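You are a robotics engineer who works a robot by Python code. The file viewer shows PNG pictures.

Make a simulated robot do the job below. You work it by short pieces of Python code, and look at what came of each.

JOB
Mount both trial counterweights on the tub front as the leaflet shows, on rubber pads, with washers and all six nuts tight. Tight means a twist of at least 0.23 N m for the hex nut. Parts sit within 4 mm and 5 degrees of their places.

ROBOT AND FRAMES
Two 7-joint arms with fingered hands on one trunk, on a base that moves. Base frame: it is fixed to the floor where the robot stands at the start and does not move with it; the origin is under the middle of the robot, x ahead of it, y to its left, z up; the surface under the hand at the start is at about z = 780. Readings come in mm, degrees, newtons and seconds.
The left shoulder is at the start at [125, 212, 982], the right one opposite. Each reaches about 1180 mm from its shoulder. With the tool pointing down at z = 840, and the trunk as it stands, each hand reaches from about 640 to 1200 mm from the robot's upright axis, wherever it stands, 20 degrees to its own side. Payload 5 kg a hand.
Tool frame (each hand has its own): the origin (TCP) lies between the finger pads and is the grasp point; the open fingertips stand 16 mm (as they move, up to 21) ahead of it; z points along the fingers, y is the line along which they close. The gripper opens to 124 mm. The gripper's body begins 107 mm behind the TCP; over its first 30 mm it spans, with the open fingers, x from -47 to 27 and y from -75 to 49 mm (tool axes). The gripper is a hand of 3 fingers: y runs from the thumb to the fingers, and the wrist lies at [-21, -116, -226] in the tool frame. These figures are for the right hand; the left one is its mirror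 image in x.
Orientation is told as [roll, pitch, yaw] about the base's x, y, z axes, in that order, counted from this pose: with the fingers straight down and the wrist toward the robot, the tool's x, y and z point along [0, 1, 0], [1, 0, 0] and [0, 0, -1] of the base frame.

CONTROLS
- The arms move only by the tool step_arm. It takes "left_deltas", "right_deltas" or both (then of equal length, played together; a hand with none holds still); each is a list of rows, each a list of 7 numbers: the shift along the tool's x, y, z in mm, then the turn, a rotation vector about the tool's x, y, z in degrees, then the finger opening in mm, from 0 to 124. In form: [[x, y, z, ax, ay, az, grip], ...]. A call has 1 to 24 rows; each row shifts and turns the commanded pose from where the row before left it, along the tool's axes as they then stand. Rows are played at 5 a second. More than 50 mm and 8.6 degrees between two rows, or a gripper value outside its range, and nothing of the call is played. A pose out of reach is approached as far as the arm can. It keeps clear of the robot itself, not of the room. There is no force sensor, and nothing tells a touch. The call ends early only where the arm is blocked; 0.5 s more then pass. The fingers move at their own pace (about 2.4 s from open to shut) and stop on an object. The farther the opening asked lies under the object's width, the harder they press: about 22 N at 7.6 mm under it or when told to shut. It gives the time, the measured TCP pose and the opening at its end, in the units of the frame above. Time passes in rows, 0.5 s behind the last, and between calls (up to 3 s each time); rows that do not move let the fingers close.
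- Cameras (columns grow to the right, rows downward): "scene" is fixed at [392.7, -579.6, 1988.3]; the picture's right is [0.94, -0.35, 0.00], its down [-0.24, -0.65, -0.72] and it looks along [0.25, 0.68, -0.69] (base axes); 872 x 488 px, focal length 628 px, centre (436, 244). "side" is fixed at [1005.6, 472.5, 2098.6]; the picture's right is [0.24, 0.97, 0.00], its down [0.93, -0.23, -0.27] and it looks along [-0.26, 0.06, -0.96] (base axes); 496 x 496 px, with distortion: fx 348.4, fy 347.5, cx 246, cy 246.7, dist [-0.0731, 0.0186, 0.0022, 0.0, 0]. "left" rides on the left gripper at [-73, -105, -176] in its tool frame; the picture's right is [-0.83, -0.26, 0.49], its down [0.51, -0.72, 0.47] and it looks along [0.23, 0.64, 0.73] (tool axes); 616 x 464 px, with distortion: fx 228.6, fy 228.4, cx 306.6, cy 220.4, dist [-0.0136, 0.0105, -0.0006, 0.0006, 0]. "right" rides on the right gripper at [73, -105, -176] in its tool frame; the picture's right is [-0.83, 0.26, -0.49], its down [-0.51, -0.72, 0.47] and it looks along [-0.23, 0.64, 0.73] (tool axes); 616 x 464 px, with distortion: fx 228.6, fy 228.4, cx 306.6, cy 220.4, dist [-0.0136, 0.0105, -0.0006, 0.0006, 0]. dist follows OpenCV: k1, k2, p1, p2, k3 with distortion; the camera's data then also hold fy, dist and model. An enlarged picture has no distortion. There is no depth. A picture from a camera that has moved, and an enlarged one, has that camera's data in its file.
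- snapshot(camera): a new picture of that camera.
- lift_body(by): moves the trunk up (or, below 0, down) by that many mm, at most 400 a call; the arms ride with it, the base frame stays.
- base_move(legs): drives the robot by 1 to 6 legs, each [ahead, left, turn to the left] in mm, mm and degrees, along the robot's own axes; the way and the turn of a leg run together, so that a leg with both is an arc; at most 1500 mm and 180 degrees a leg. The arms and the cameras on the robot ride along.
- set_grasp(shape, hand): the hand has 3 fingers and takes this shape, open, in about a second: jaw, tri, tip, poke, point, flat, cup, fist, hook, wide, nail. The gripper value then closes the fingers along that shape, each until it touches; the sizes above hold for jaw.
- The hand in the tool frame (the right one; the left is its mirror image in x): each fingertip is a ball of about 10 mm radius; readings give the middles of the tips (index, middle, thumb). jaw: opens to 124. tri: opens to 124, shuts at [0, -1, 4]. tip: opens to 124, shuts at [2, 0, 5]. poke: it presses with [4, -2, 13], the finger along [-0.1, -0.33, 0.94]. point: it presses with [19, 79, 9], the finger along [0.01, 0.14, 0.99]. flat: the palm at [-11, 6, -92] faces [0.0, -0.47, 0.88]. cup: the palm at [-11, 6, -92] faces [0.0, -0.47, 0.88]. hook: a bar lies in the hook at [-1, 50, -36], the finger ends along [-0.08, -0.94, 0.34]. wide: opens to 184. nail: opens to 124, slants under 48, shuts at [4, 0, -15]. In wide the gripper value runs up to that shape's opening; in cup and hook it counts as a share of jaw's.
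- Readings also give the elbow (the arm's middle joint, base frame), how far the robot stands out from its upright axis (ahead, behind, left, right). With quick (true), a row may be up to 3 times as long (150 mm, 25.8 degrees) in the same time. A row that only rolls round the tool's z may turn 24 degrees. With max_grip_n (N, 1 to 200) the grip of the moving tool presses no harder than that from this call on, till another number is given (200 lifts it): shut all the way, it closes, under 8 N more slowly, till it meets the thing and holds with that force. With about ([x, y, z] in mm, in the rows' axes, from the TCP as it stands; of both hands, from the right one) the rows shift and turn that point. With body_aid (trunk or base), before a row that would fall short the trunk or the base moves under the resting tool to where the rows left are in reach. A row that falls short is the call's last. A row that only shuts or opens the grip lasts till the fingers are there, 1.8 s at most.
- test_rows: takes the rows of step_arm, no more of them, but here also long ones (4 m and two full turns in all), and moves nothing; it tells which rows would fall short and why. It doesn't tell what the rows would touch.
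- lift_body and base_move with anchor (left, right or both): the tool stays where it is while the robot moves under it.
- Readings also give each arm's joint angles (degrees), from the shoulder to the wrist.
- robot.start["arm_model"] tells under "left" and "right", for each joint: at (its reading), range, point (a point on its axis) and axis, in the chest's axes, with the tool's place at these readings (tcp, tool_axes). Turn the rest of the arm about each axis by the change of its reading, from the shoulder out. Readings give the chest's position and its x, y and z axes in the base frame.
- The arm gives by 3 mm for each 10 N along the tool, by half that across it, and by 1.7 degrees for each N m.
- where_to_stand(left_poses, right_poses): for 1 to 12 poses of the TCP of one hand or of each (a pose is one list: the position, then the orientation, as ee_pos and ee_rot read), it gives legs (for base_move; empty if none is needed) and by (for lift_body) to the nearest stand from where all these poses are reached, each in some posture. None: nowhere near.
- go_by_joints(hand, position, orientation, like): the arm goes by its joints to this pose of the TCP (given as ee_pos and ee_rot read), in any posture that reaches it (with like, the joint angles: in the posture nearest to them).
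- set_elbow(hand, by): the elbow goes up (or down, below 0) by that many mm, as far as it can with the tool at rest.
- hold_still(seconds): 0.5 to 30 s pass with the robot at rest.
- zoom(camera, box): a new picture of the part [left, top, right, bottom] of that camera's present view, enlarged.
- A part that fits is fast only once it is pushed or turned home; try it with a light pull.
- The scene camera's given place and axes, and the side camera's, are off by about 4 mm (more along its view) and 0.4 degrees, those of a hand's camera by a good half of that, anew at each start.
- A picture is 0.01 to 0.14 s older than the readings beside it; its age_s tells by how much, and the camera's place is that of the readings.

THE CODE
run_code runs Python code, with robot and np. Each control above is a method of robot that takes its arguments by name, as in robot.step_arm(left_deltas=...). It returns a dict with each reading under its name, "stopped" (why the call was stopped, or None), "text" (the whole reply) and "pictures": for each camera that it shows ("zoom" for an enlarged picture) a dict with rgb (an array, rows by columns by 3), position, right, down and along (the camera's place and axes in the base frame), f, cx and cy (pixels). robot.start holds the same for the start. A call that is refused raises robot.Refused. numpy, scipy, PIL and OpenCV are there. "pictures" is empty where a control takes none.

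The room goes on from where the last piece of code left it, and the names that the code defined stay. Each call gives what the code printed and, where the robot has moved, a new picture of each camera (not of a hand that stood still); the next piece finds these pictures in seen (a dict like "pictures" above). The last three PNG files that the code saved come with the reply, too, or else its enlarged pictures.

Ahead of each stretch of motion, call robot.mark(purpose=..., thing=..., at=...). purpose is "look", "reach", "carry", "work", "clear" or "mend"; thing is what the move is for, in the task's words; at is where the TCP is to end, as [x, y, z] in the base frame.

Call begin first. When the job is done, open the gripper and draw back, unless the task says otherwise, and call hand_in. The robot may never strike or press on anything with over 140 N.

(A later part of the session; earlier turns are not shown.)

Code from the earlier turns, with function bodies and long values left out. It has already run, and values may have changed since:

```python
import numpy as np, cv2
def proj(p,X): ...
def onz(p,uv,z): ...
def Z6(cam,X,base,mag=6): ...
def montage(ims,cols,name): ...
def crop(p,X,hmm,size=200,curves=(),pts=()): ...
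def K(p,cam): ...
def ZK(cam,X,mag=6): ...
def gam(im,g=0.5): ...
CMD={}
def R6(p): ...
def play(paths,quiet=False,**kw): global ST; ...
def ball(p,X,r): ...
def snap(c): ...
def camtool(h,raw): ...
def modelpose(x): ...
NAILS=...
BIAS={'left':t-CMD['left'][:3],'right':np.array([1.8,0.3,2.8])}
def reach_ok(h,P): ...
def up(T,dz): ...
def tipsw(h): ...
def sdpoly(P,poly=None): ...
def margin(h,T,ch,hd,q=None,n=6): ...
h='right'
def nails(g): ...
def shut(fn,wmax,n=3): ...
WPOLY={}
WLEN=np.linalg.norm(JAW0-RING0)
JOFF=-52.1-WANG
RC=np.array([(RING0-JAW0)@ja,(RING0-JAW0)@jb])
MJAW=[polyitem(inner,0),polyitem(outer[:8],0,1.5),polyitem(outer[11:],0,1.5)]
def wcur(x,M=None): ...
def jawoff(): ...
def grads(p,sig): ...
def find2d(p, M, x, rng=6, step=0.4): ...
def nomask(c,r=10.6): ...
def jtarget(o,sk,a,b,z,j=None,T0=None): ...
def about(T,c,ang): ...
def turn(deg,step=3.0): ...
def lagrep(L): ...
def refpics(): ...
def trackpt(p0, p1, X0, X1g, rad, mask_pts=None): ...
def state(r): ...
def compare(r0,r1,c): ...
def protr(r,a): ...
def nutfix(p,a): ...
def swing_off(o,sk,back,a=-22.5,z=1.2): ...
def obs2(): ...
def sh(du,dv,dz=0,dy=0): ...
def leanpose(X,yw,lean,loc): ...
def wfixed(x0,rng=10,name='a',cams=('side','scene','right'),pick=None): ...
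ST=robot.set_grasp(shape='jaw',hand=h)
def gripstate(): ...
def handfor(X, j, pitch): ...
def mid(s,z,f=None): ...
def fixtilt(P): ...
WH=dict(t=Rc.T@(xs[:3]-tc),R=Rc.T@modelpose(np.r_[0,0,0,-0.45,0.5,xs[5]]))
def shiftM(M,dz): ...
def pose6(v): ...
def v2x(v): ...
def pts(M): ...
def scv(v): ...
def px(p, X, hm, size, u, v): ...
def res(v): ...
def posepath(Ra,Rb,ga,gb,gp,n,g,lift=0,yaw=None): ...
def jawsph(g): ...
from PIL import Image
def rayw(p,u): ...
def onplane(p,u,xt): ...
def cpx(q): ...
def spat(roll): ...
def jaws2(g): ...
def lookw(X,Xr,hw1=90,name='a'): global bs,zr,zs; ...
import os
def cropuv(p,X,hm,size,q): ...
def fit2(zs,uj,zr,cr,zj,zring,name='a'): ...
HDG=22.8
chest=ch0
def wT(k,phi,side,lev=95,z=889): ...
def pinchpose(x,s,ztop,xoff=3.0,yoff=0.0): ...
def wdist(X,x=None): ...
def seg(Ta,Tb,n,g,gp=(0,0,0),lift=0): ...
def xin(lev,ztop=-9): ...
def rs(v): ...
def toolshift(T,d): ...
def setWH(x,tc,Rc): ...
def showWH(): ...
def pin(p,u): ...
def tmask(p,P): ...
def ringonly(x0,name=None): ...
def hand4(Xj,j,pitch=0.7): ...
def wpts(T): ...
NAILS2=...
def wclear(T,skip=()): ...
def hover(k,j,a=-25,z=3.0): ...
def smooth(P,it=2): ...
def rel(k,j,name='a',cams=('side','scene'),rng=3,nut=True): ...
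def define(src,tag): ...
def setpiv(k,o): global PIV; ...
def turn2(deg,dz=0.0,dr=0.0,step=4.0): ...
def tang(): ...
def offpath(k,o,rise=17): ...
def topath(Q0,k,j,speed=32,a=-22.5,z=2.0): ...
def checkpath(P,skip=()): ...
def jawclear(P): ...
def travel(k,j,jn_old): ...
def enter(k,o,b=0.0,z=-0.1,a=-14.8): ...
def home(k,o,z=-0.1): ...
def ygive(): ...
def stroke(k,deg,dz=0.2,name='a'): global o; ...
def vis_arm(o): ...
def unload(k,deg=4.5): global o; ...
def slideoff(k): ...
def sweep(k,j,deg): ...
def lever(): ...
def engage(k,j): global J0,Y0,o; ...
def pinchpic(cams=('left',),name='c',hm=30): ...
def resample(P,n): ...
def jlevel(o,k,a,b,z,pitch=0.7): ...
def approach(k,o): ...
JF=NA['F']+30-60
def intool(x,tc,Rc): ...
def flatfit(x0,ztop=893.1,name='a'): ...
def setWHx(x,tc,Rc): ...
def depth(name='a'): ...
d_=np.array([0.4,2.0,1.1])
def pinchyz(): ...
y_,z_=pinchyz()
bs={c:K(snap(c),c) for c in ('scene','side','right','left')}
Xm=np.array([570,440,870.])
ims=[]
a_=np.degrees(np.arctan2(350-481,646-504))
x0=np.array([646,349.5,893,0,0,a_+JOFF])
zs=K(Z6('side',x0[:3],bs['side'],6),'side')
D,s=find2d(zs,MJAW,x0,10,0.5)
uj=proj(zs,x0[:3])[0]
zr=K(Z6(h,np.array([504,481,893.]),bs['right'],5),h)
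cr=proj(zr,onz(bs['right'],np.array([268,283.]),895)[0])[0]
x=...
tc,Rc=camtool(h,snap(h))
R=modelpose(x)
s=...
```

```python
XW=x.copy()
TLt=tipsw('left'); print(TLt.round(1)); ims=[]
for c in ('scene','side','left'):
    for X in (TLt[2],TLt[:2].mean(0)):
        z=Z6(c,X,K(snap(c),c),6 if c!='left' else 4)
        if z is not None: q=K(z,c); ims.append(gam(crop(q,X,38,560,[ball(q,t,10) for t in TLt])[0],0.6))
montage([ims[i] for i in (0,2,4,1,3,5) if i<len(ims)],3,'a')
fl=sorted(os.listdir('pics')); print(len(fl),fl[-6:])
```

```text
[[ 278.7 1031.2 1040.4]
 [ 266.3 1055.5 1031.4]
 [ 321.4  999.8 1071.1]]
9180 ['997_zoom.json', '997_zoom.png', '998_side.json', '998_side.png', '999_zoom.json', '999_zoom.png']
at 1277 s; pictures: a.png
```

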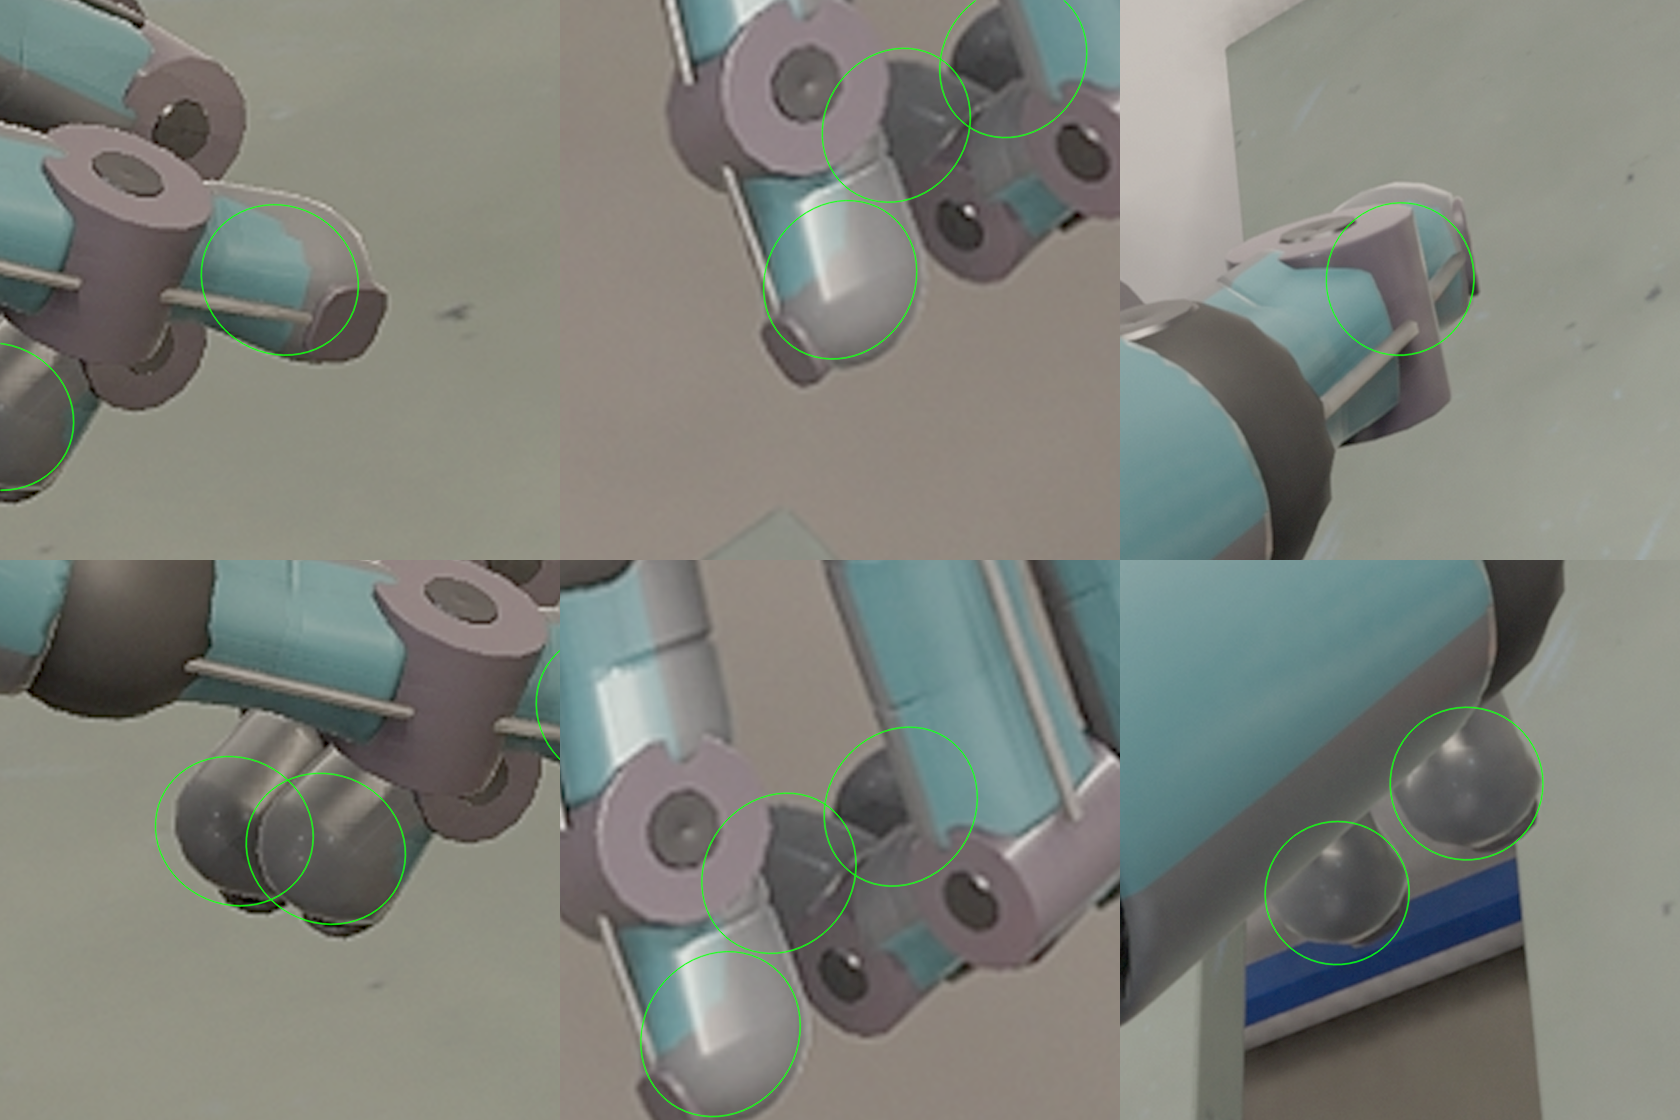

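```python
import json,re as _re
fl=sorted([f for f in os.listdir('pics') if f.endswith('.json')],key=lambda f:int(f.split('_')[0]))
print(fl[-1],open('pics/'+fl[-1]).read()[:700])
rec=[]
for f in fl[-720:]:
    j=json.load(open('pics/'+f)); rec.append((f,j))
for f,j in rec:
    if f.endswith('right.json'):
        p=np.array(j['position'])
        if (np.linalg.norm(p-[828,260,1040])<45) or (p[0]<480 and 470<p[1]<560 and p[2]<1075): print(f,p.round(1),end=' | ')
```

```text
4555_zoom.json {"position": [192.8, 896.6, 1195.6], "right": [0.2595, -0.83, -0.4936], "down": [-0.8804, 0.0065, -0.4741], "along": [0.3967, 0.5576, -0.7291], "f": 906.7, "cx": 390.8, "cy": 199.1, "age_s": 0.109}
3934_right.json [ 835.8  279.3 1077.6] | 3936_right.json [ 835.8  279.3 1077.6] | 3937_right.json [ 835.8  279.3 1077.6] | 3947_right.json [ 835.8  279.3 1077.6] | 3954_right.json [ 829.   271.2 1061.8] | 3958_right.json [ 829.   271.2 1061.8] | 3964_right.json [ 829.   271.3 1062. ] | 3968_right.json [ 829.   271.3 1062. ] | 3970_right.json [ 829.3  271.8 1075. ] | 3974_right.json [ 829.3  271.8 1075. ] | 3977_right.json [ 829.3  271.8 1075. ] | 3978_right.json [ 829.3  271.8 1075. ] | 3980_right.json [ 829.3  271.8 1075. ] | 3982_right.json [ 829.3  271.8 1075. ] | 3983_right.json [ 829.3  271.8 1075. ] | 3987_right.json [ 829.3  271.8 1075. ] | 4422_right.json [ 451.6  528.7 1070.8] | 4425_right.json [ 451.6  528.7 1070.8] | 4427_right.json [ 451.6  528.7 1070.8] | 4431_right.json [ 451.6  528.7 1070.8] | 4434_right.json [ 451.6  528.7 1070.8] | 4440_right.json [ 457.5  534.6 1060.8] | 4443_right.json [ 457.5  534.6 1060.8] | 4445_right.json [ 457.5  534.6 1060.8] | 4446_right.json [ 457.5  534.6 1060.8] | 4448_right.json [ 457.5  534.6 1060.8] | 4452_right.json [ 455.9  534.3 1058.2] | 4453_right.json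 [ 455.9  534.3 1058.2] | 4454_right.json [ 455.9  534.3 1058.2] | 4457_right.json [ 455.9  534.3 1058.2] | 4459_right.json [ 455.9  534.3 1058.2] | 4460_right.json [ 455.9  534.3 1058.2] | 4462_right.json [ 455.9  534.3 1058.2] | 4465_right.json [ 455.9  534.3 1058.2] | 4472_right.json [ 455.9  534.3 1058.2] | 4475_right.json [ 455.9  534.3 1058.2] | 4482_right.json [ 456.6  533.5 1061.3] | 4485_right.json [ 456.6  533.5 1061.3] | 4488_right.json [ 456.6  533.5 1061.3] | 4494_right.json [ 425.7  477.2 1071. ] | 4497_right.json [ 425.7  477.2 1071. ] | 4498_right.json [ 425.7  477.2 1071. ] | 4501_right.json [ 425.7  477.2 1071. ] | 4503_right.json [ 425.7  477.2 1071. ] | 4504_right.json [ 425.7  477.2 1071. ] | 4505_right.json [ 425.7  477.2 1071. ] | 4507_right.json [ 425.7  477.2 1071. ] | 4510_right.json [ 423.1  474.  1060.3] | 4511_right.json [ 423.1  474.  1060.3] | 4513_right.json [ 423.1  474.  1060.3] | 4515_right.json [ 423.1  474.  1060.3] | 4517_right.json [ 424.5  476.3 1059.3] | 4518_right.json [ 424.5  476.3 1059.3] | 4520_right.json [ 424.5  476.3 1059.3] | 4523_right.json [ 424.5  476.5 1059.3] | 4524_right.json [ 424.5  476.5 1059.3] | 4526_right.json [ 424.5  476.5 1059.3] | 4528_right.json [ 424.5  476.5 1059.3] | 4529_right.json [ 424.5  476.5 1059.3] | 4531_right.json [ 424.5  476.5 1059.3] | 4534_right.json [ 424.5  476.5 1059.3] | 4541_right.json [ 424.5  476.5 1059.3] | 4543_right.json [ 424.5  476.5 1059.3] |
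at 1277 s; pictures: none, as the robot has not moved
```

```python
import time, inspect
print(CMD[h])
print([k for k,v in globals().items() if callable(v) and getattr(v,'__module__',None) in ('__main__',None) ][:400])
print(XW)
p=robot.snapshot(camera='right')
from PIL import Image
Image.fromarray(p['pictures']['right']['rgb']).resize((1232,928),Image.LANCZOS).save('a.png')
```

```text
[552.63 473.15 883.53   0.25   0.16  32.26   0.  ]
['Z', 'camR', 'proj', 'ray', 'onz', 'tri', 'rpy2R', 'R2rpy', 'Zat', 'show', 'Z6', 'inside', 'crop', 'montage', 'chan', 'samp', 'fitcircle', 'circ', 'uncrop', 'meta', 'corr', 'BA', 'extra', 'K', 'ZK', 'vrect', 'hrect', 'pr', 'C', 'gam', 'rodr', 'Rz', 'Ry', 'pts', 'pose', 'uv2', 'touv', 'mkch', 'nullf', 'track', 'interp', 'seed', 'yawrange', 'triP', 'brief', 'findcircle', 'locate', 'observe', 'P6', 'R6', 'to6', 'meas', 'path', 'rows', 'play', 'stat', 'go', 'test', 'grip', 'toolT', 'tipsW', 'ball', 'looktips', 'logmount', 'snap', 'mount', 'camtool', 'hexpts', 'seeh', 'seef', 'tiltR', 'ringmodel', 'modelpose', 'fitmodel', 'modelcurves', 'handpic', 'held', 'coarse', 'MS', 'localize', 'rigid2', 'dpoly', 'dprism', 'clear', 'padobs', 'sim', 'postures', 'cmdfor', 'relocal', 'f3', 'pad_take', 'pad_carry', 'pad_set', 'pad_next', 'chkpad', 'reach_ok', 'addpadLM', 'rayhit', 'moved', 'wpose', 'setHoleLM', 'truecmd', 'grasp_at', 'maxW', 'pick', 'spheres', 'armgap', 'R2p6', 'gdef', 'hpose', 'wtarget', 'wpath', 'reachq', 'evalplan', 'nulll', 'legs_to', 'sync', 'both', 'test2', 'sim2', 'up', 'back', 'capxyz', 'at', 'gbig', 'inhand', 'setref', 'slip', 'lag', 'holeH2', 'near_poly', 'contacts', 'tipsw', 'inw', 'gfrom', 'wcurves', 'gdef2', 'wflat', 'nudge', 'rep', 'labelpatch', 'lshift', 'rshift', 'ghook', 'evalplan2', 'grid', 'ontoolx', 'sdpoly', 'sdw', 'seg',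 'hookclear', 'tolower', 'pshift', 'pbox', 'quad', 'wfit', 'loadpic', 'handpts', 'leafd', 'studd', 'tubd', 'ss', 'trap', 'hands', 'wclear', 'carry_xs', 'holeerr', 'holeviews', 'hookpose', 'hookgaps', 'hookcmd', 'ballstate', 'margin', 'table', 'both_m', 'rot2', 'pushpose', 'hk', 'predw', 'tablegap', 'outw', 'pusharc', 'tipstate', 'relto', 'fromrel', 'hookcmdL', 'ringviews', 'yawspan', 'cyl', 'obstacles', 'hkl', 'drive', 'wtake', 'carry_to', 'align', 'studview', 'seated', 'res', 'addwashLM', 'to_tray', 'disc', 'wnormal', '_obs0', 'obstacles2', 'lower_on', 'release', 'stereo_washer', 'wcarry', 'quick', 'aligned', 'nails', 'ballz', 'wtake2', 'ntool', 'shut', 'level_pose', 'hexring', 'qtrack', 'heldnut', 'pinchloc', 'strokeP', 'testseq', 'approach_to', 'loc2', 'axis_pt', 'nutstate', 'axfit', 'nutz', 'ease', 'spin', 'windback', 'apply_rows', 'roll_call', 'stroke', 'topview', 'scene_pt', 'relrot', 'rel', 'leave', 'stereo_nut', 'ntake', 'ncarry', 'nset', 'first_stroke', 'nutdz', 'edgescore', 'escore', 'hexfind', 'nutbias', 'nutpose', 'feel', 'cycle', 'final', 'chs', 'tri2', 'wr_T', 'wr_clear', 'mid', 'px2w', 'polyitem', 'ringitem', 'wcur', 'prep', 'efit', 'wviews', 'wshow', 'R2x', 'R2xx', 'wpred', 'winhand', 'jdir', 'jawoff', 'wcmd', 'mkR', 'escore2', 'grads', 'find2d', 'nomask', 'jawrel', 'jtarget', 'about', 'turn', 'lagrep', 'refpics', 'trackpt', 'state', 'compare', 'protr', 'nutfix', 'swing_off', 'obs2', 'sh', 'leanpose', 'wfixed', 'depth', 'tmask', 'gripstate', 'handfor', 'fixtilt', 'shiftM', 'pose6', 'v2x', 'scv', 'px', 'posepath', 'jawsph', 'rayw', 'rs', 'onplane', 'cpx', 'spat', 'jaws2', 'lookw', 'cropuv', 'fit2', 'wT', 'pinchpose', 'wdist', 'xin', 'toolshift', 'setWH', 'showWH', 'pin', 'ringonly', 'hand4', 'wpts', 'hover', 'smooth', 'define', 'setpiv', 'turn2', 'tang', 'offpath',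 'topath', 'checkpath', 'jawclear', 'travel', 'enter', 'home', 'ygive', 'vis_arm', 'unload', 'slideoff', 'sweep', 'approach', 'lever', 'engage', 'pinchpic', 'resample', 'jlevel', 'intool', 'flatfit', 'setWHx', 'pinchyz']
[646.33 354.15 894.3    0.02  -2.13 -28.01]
at 1277 s; pictures: a.png
```

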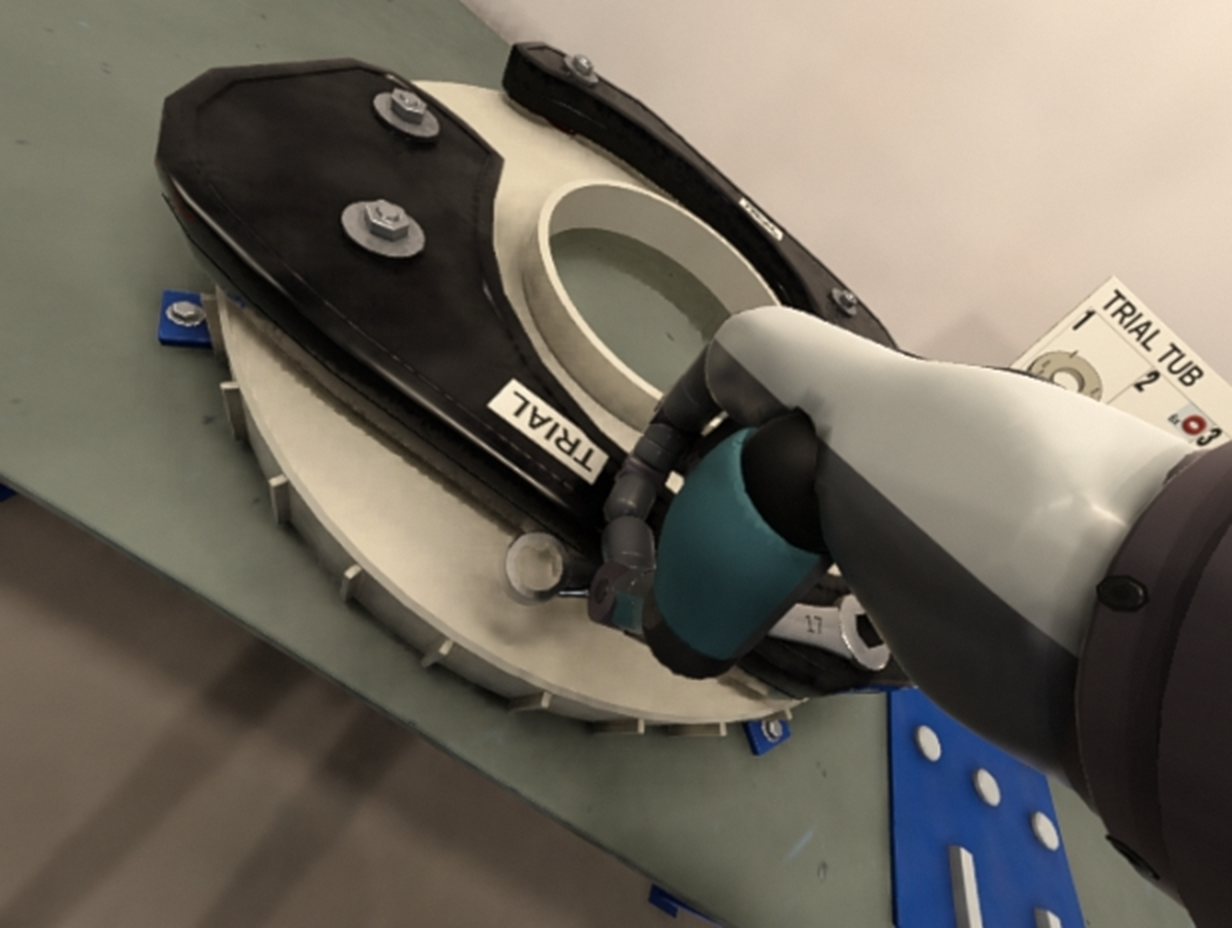

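```python
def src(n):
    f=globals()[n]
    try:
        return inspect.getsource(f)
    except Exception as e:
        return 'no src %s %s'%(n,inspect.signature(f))
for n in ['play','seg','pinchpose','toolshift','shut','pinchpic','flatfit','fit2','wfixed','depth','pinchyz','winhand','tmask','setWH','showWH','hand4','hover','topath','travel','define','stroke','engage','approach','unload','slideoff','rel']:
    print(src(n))
```

```text
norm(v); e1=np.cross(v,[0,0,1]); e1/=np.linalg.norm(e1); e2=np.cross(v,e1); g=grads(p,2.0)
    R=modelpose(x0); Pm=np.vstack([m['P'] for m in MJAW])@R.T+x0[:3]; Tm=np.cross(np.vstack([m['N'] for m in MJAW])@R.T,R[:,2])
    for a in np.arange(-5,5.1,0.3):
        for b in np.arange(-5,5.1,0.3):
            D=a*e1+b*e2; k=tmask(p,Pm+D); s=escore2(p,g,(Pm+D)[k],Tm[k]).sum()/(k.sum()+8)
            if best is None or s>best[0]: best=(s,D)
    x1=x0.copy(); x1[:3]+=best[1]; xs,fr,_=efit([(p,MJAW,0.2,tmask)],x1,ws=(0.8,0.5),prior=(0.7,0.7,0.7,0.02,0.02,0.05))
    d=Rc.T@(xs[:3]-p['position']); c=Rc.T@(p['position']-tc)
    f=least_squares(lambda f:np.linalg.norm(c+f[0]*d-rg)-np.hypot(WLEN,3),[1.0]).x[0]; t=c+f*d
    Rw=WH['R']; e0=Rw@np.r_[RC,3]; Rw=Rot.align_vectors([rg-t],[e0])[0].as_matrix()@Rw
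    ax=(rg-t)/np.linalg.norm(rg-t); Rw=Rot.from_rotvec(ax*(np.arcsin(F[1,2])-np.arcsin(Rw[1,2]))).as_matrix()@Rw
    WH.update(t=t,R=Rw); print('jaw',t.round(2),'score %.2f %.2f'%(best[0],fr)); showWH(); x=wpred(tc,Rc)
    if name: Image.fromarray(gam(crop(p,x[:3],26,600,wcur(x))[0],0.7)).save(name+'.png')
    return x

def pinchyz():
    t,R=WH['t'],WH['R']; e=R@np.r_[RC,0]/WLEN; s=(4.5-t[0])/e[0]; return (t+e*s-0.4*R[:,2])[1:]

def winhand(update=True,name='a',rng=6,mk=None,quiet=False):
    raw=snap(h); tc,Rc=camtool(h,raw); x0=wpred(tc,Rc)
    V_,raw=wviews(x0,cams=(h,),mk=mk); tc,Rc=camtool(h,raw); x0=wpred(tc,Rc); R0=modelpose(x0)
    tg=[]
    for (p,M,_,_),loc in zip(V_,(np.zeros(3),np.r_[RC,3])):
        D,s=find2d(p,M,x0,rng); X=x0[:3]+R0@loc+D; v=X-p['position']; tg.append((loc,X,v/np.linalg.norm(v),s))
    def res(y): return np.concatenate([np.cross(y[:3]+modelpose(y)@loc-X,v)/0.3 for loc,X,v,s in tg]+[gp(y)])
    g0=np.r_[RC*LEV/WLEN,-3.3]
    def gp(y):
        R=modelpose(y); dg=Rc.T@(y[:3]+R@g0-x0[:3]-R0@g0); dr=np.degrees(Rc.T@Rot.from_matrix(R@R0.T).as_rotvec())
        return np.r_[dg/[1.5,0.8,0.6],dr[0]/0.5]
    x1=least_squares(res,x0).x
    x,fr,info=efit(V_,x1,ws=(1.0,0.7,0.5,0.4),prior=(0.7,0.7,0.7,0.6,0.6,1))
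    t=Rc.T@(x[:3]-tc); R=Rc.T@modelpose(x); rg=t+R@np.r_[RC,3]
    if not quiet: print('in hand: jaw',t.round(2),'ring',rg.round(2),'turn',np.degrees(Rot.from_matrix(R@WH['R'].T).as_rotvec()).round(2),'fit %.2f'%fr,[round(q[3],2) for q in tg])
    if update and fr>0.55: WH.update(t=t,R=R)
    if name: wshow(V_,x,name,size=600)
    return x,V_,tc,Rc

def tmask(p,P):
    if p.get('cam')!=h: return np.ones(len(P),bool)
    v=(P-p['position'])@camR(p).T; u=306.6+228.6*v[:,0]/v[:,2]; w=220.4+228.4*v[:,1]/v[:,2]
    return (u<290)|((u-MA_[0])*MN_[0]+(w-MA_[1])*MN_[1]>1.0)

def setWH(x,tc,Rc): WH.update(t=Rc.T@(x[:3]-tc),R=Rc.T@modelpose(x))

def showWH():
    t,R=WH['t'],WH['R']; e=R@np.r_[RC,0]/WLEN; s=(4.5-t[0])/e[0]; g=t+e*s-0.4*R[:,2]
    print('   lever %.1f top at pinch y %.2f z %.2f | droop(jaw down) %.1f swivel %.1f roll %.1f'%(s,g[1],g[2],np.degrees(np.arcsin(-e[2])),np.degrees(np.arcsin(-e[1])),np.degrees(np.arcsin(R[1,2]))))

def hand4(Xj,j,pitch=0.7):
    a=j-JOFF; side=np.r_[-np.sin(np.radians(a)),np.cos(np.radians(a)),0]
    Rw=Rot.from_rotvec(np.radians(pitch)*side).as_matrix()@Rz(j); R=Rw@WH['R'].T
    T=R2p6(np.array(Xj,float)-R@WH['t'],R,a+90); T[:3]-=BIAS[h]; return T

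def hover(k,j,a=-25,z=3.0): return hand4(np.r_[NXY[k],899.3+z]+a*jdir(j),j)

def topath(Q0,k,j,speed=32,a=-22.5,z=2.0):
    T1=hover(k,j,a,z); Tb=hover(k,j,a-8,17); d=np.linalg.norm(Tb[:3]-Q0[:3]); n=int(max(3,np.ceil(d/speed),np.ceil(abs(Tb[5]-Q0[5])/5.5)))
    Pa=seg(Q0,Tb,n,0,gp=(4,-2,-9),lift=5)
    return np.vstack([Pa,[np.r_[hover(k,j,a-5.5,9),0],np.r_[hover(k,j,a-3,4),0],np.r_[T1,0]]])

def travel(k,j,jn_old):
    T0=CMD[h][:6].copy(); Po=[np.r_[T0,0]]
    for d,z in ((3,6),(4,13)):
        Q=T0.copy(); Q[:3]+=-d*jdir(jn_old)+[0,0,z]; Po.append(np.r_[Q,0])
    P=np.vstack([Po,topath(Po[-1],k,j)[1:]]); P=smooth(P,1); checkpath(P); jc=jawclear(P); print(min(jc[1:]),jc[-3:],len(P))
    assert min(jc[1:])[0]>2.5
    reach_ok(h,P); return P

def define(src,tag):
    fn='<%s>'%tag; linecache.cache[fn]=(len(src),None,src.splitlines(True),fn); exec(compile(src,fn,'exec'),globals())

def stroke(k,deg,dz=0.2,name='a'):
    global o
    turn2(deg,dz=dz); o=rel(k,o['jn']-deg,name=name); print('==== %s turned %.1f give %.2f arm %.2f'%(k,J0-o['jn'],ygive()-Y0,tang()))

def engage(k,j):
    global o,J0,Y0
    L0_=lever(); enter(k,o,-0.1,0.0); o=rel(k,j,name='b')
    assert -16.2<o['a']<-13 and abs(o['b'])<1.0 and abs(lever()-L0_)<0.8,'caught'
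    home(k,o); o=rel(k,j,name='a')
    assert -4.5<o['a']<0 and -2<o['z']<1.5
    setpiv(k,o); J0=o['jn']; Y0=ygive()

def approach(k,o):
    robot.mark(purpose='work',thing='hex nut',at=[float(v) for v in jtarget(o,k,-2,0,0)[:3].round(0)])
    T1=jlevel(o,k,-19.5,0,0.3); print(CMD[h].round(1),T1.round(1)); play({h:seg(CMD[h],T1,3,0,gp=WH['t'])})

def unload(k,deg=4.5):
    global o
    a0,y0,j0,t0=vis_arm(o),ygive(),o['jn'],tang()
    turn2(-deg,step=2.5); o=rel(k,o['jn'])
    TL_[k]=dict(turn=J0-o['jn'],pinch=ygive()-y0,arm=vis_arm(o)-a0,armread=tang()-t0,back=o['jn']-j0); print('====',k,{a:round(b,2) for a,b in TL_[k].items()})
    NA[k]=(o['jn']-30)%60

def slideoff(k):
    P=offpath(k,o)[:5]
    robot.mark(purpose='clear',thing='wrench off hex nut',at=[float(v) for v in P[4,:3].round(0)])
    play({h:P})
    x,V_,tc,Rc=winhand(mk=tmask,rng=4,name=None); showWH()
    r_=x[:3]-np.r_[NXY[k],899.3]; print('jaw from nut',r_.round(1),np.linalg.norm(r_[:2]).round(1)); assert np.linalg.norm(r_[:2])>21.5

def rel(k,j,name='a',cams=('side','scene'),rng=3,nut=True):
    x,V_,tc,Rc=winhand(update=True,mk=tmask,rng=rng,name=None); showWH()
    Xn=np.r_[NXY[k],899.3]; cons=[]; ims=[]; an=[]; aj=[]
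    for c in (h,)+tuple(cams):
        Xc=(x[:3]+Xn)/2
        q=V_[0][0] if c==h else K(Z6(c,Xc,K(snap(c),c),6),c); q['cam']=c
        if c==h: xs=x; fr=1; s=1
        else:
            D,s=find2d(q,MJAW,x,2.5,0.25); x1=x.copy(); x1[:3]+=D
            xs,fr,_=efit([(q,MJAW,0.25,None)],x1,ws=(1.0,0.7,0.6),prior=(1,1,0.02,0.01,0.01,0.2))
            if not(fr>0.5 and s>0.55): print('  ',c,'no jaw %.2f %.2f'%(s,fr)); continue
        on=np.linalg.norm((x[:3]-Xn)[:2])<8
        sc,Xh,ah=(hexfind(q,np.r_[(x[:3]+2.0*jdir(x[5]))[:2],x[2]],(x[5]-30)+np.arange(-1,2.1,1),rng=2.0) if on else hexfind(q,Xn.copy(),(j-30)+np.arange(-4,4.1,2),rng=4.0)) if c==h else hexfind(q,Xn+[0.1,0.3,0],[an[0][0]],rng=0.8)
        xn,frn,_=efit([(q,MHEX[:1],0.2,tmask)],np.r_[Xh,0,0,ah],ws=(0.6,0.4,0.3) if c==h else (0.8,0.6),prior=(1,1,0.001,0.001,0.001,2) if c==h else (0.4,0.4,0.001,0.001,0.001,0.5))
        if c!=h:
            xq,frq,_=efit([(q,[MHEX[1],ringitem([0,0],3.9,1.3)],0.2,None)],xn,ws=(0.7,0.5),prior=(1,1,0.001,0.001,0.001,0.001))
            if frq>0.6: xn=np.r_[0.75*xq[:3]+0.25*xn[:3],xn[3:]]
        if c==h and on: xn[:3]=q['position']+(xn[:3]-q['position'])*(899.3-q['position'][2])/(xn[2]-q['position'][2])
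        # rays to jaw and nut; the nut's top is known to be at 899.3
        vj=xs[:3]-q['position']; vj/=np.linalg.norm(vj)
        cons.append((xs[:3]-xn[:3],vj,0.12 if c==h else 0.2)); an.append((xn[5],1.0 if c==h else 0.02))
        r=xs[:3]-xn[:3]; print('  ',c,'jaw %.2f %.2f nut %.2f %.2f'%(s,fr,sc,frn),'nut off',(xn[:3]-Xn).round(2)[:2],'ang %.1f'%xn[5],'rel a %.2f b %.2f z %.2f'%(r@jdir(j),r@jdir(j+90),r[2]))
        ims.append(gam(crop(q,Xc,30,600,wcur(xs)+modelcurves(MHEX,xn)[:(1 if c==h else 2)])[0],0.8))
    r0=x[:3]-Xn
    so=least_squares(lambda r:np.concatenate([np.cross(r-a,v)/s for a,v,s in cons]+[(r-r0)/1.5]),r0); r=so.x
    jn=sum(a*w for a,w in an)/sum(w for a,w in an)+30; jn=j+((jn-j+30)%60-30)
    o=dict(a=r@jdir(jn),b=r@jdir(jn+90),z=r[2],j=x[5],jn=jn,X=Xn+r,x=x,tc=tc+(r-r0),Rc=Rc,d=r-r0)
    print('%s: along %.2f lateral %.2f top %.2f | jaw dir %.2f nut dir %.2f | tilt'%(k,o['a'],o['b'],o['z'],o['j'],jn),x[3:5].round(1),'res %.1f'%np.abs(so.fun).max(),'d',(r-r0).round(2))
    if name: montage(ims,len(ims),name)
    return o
at 1277 s; pictures: none, as the robot has not moved
```

```python
import os
Xm=np.array([580,415,890.])
ims=[]
for c in ('side','scene'):
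    z=ZK(c,Xm,3 if c=='side' else 3)
    ims.append(gam(crop(z,Xm,130,850,wcur(XW))[0],0.7))
montage(ims,2,'a')
print(WPOLY['near'].round(0).tolist())
print(NAILS)
r=robot.hold_still if False else None
print(ST['right_fingertips'] if 'right_fingertips' in ST else ST.keys())
```

```text
[[615.0, 801.0], [591.0, 806.0], [549.0, 789.0], [508.0, 770.0], [482.0, 743.0], [469.0, 707.0], [470.0, 677.0], [482.0, 624.0], [501.0, 579.0], [532.0, 508.0], [566.0, 435.0], [590.0, 376.0], [604.0, 353.0], [636.0, 333.0], [680.0, 300.0], [703.0, 294.0], [747.0, 313.0], [747.0, 330.0], [735.0, 345.0], [711.0, 354.0], [680.0, 373.0], [643.0, 406.0], [606.0, 457.0], [584.0, 519.0], [577.0, 569.0], [582.0, 619.0], [593.0, 649.0], [618.0, 683.0], [652.0, 725.0], [643.0, 758.0], [631.0, 781.0]]
[(3, -35, -15, 10), (0, -50, -19, 11), (0, -64, -24, 14), (-3, -62, -45, 14), (-5, -60, -65, 19), (-10, -45, -90, 26), (3, 34, -14, 10), (2, 52, -30, 13), (3, 68, -55, 14), (5, 58, -80, 14), (5, 50, -100, 16), (-14, 20, -40, 13), (-15, 48, -45, 14), (-18, 52, -75, 14), (-20, 50, -100, 16)]
[[6.9, 6.3, -15.7], [-12.1, -3.9, -61.9], [3.8, -11.0, -17.7]]
at 1277 s; pictures: a.png
```

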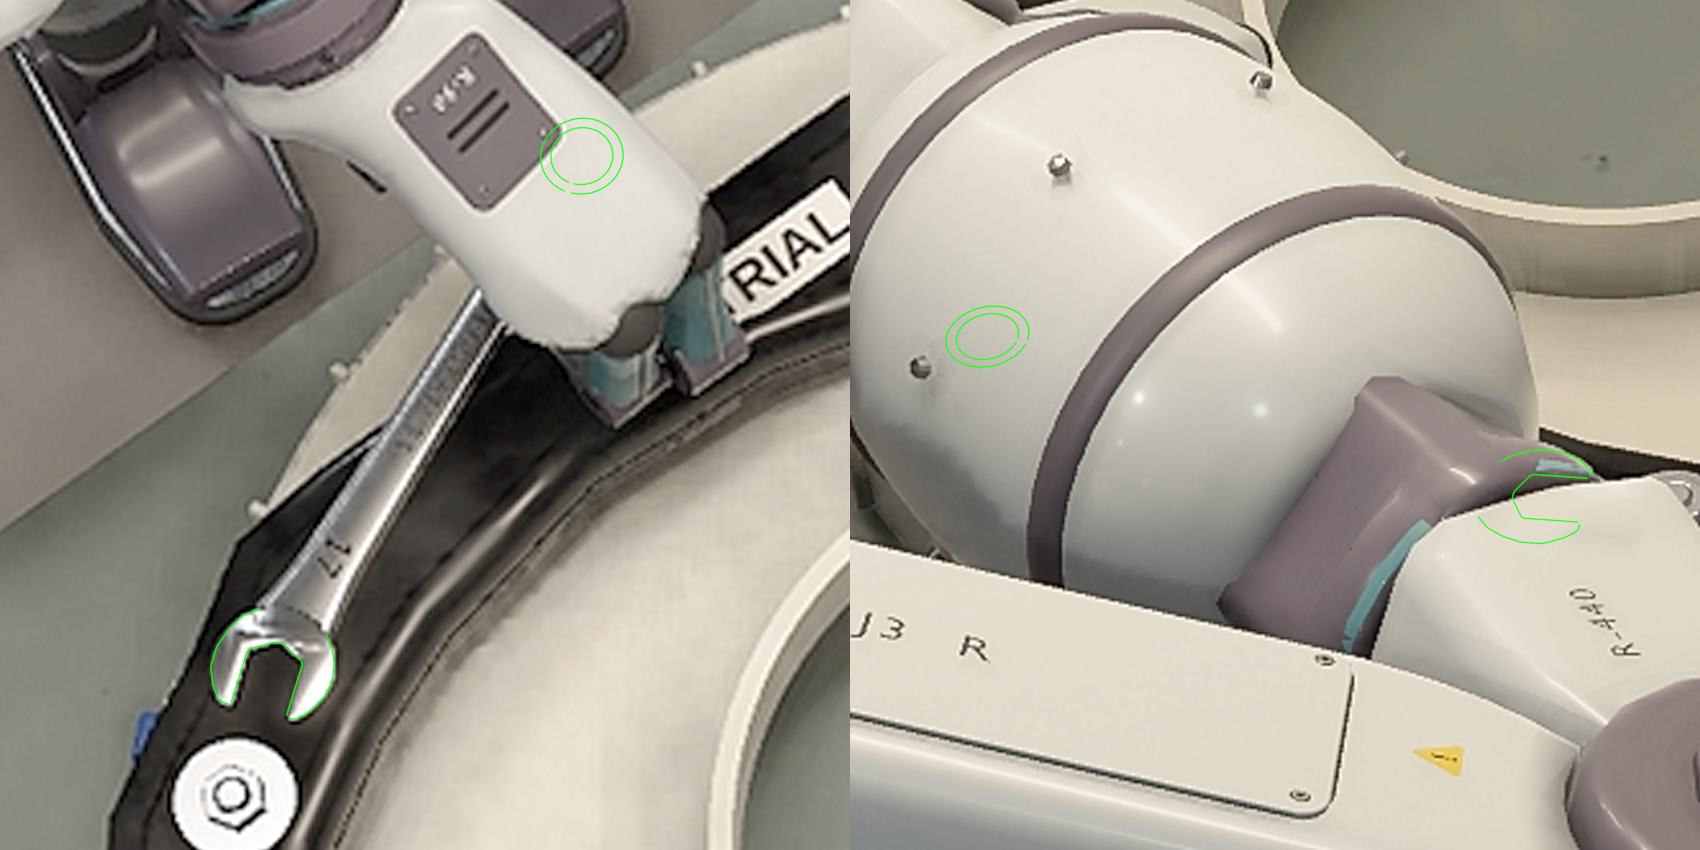

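```python
define('''
def leanpinch(x,s=84,lean=9.0,y0=-3.0,z0=-11.8):
    R=modelpose(x); e=R@np.r_[RC/WLEN,0]; side=np.cross([0,0,1.],e); side/=np.linalg.norm(side); n=np.cross(e,side)
    Rh=np.c_[e,np.cross(-n,e),-n]@Rot.from_rotvec([-np.radians(lean),0,0]).as_matrix(); X=x[:3]+R@np.r_[RC*(1-s/WLEN),-0.4]
    T=R2p6(X-Rh@[4.5,y0,z0],Rh,CMD[h][5]); T[:3]-=BIAS[h]; return T
''','leanpinch')
XF=np.r_[646.3,354.2,893.3,0,0,-28.0]
G=leanpinch(XF); print(G.round(1))
WH_old=dict(t=WH['t'].copy(),R=WH['R'].copy())
setWH(XF,G[:3]+BIAS[h],R6(G)); showWH()
print(margin(h,G,chest,HDG))
for g in (26,13):
    Rg=R6(G); print(g,[( (G[:3]+BIAS[h]+Rg@np.array(n[:3]))[2]-n[3]).round(1) for n in nails(g)[:9]])
print(NAILS2)
print('F'); S=sweep('F',JF,110)
print('E'); S=sweep('E',-10.5,30)
```

```text
[575.9 424.7 881.2   6.7  -6.   47.8]
   lever 104.6 top at pinch y -3.00 z -11.80 | droop(jaw down) -0.0 swivel 0.0 roll 9.0
(10, array([ 81.76,  66.89, -88.3 , 138.95,  19.9 , -55.34,  64.93]))
26 [np.float64(882.6), np.float64(883.2), np.float64(883.0), np.float64(903.4), np.float64(918.5), np.float64(938.5), np.float64(889.3), np.float64(904.9), np.float64(931.7)]
13 [np.float64(883.6), np.float64(884.2), np.float64(884.0), np.float64(904.0), np.float64(919.1), np.float64(939.1), np.float64(888.3), np.float64(903.9), np.float64(931.1)]
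[(6, 12.8, -14.4, 10.3), (3.1, -18.6, -16.1, 10.5), (5, 32, -24, 11), (5, 52, -48, 13), (5, 52, -80, 14), (5, 50, -100, 16), (10, -38, -20, 12), (0, -55, -40, 14), (-5, -55, -65, 19), (-10, -45, -90, 26), (-14, 15, -45, 12), (-15, 40, -50, 14), (-18, 52, -75, 14)]
F
[588. 372. 888.] yaw 71 ((7.4, 'near'), (5.8, 'near')) margin 22 cam to left tips 746
[606. 402. 888.] yaw 51 ((3.9, 'near'), (5.8, 'near')) margin 16 cam to left tips 672
[634. 424. 888.] yaw 31 ((3.3, 'near'), (5.1, 'near')) margin 18 cam to left tips 606
[667. 436. 888.] yaw 11 ((3.6, 'near'), (5.8, 'near')) margin 25 cam to left tips 559
[702. 435. 888.] yaw -9 ((24.4, 'near'), (5.8, 'near')) margin 18 cam to left tips 543
[735. 422. 888.] yaw -29 ((25.3, 'collar'), (5.8, 'near')) margin 18 cam to left tips 562
E
[822. 487. 888.] yaw 65 ((18.4, 'collar'), (5.8, 'far')) margin 59 cam to left tips 713
[843. 515. 888.] yaw 45 ((16.6, 'collar'), (5.8, 'far')) margin 62 cam to left tips 650
at 1277 s; pictures: none, as the robot has not moved
```

```python
H1=up(G,15)
robot.mark(purpose='mend',thing='wrench',at=[float(v) for v in H1[:3].round(0)])
T0=CMD[h][:6].copy()
P=np.vstack([np.r_[T0,0],np.r_[up(T0,4),0],np.r_[up(T0,10),0],seg(up(T0,15),H1,4,[0,8,16,22,26],gp=(4,-2,-9),lift=3)])
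reach_ok(h,P)
play({h:P},max_grip_n=200)
print(ST[h+'_grip_width'],ST[h+'_fingertips'])
x,tc,Rc=wfixed(XF,rng=6,cams=('side','right'))
```

```text
t 1278.9 right at [575.7  425.5  897.6    6.58  -6.15  48.18] err [-0.21  0.8   1.39 -0.09 -0.11  0.36] grip 23.0 tips [[4.9, 21.7, -13.9], [-13.0, -3.9, -56.2], [2.8, -23.2, -15.7]] q [94.3, 66.9, -99.3, 140.4, 20.8, -55.2, 69.0] elbow [526.0, -129.8, 1200.9]
23.0 [[4.9, 21.7, -13.9], [-13.0, -3.9, -56.2], [2.8, -23.2, -15.7]]
   side jaw 0.97 [ 0.6  1.2 -0.3]
   side ring 0.92 [ 0.  0. -0.]
   right jaw 0.43 [-0.3  0.  -0.4]
   right ring 0.89 [-1.1 -1.6 -1.6]
wrench [647.13 354.99 893.26  -0.88  -0.28 -27.3 ] ring [505.78 479.95 893.64] fit 0.89 in tool jaw [-101.1   -4.5    3.2] ring [87.6 -6.1  2.3]
at 1279 s; pictures: scene, right, side, a.png
```

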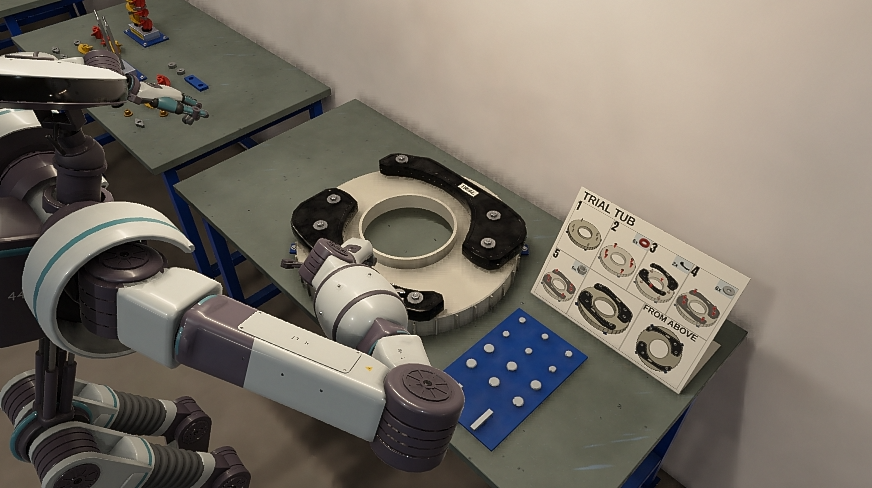

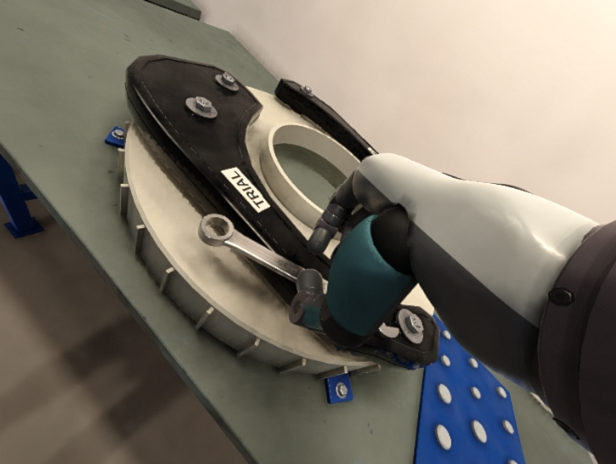

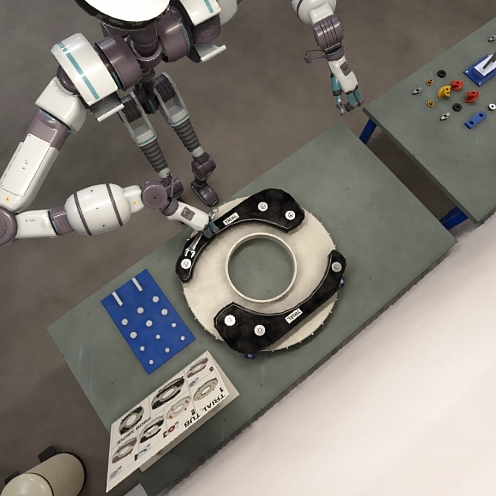

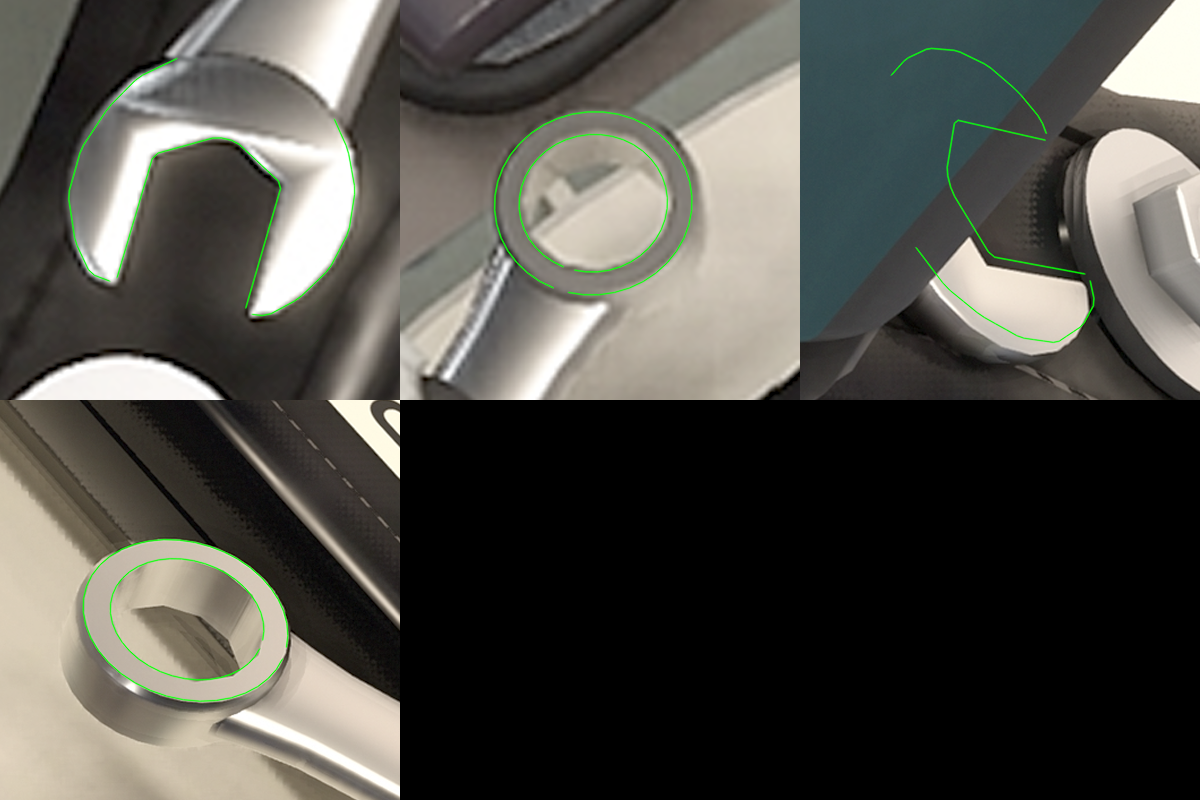

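```python
print(ST[h+'_grip_width'])
setWH(x,tc,Rc); showWH()
for i in range(2):
    xd=depth(name='b')
print(xd.round(2))
raw=snap(h); tc,Rc=camtool(h,raw)
Xc=tc+Rc@[10,-3,0]
z=K(Z6(h,Xc,K(raw,h),3),h)
Image.fromarray(gam(crop(z,Xc,55,1100,[])[0],0.6)).save('a.png')
z=ZK('side',Xc,6); Image.fromarray(gam(crop(z,Xc,100,1000,[np.c_[np.vstack([WPOLY['near'],WPOLY['near'][:1]]),np.full(len(WPOLY['near'])+1,886.7)]])[0],0.6)).save('c.png')
```

```text
23.0
   lever 105.6 top at pinch y -5.76 z 4.74 | droop(jaw down) -0.6 swivel 0.6 roll 9.5
ring in tool [87.62 -5.73  3.26] roll 8.75 pitch corr -0.40 radii [12.91  9.59] rms 0.04
jaw [-101.04   -5.63    3.83] score 0.84 0.67
   lever 105.6 top at pinch y -6.00 z 5.57 | droop(jaw down) -0.7 swivel 0.2 roll 8.7
ring in tool [87.61 -5.79  3.13] roll 8.76 pitch corr -0.39 radii [12.9  9.6] rms 0.04
jaw [-101.05   -5.62    3.71] score 0.84 0.76
   lever 105.6 top at pinch y -6.03 z 5.44 | droop(jaw down) -0.7 swivel 0.2 roll 8.8
[646.43 354.28 892.6   -0.39  -0.78 -27.75]
at 1279 s; pictures: b.png, a.png, c.png
```

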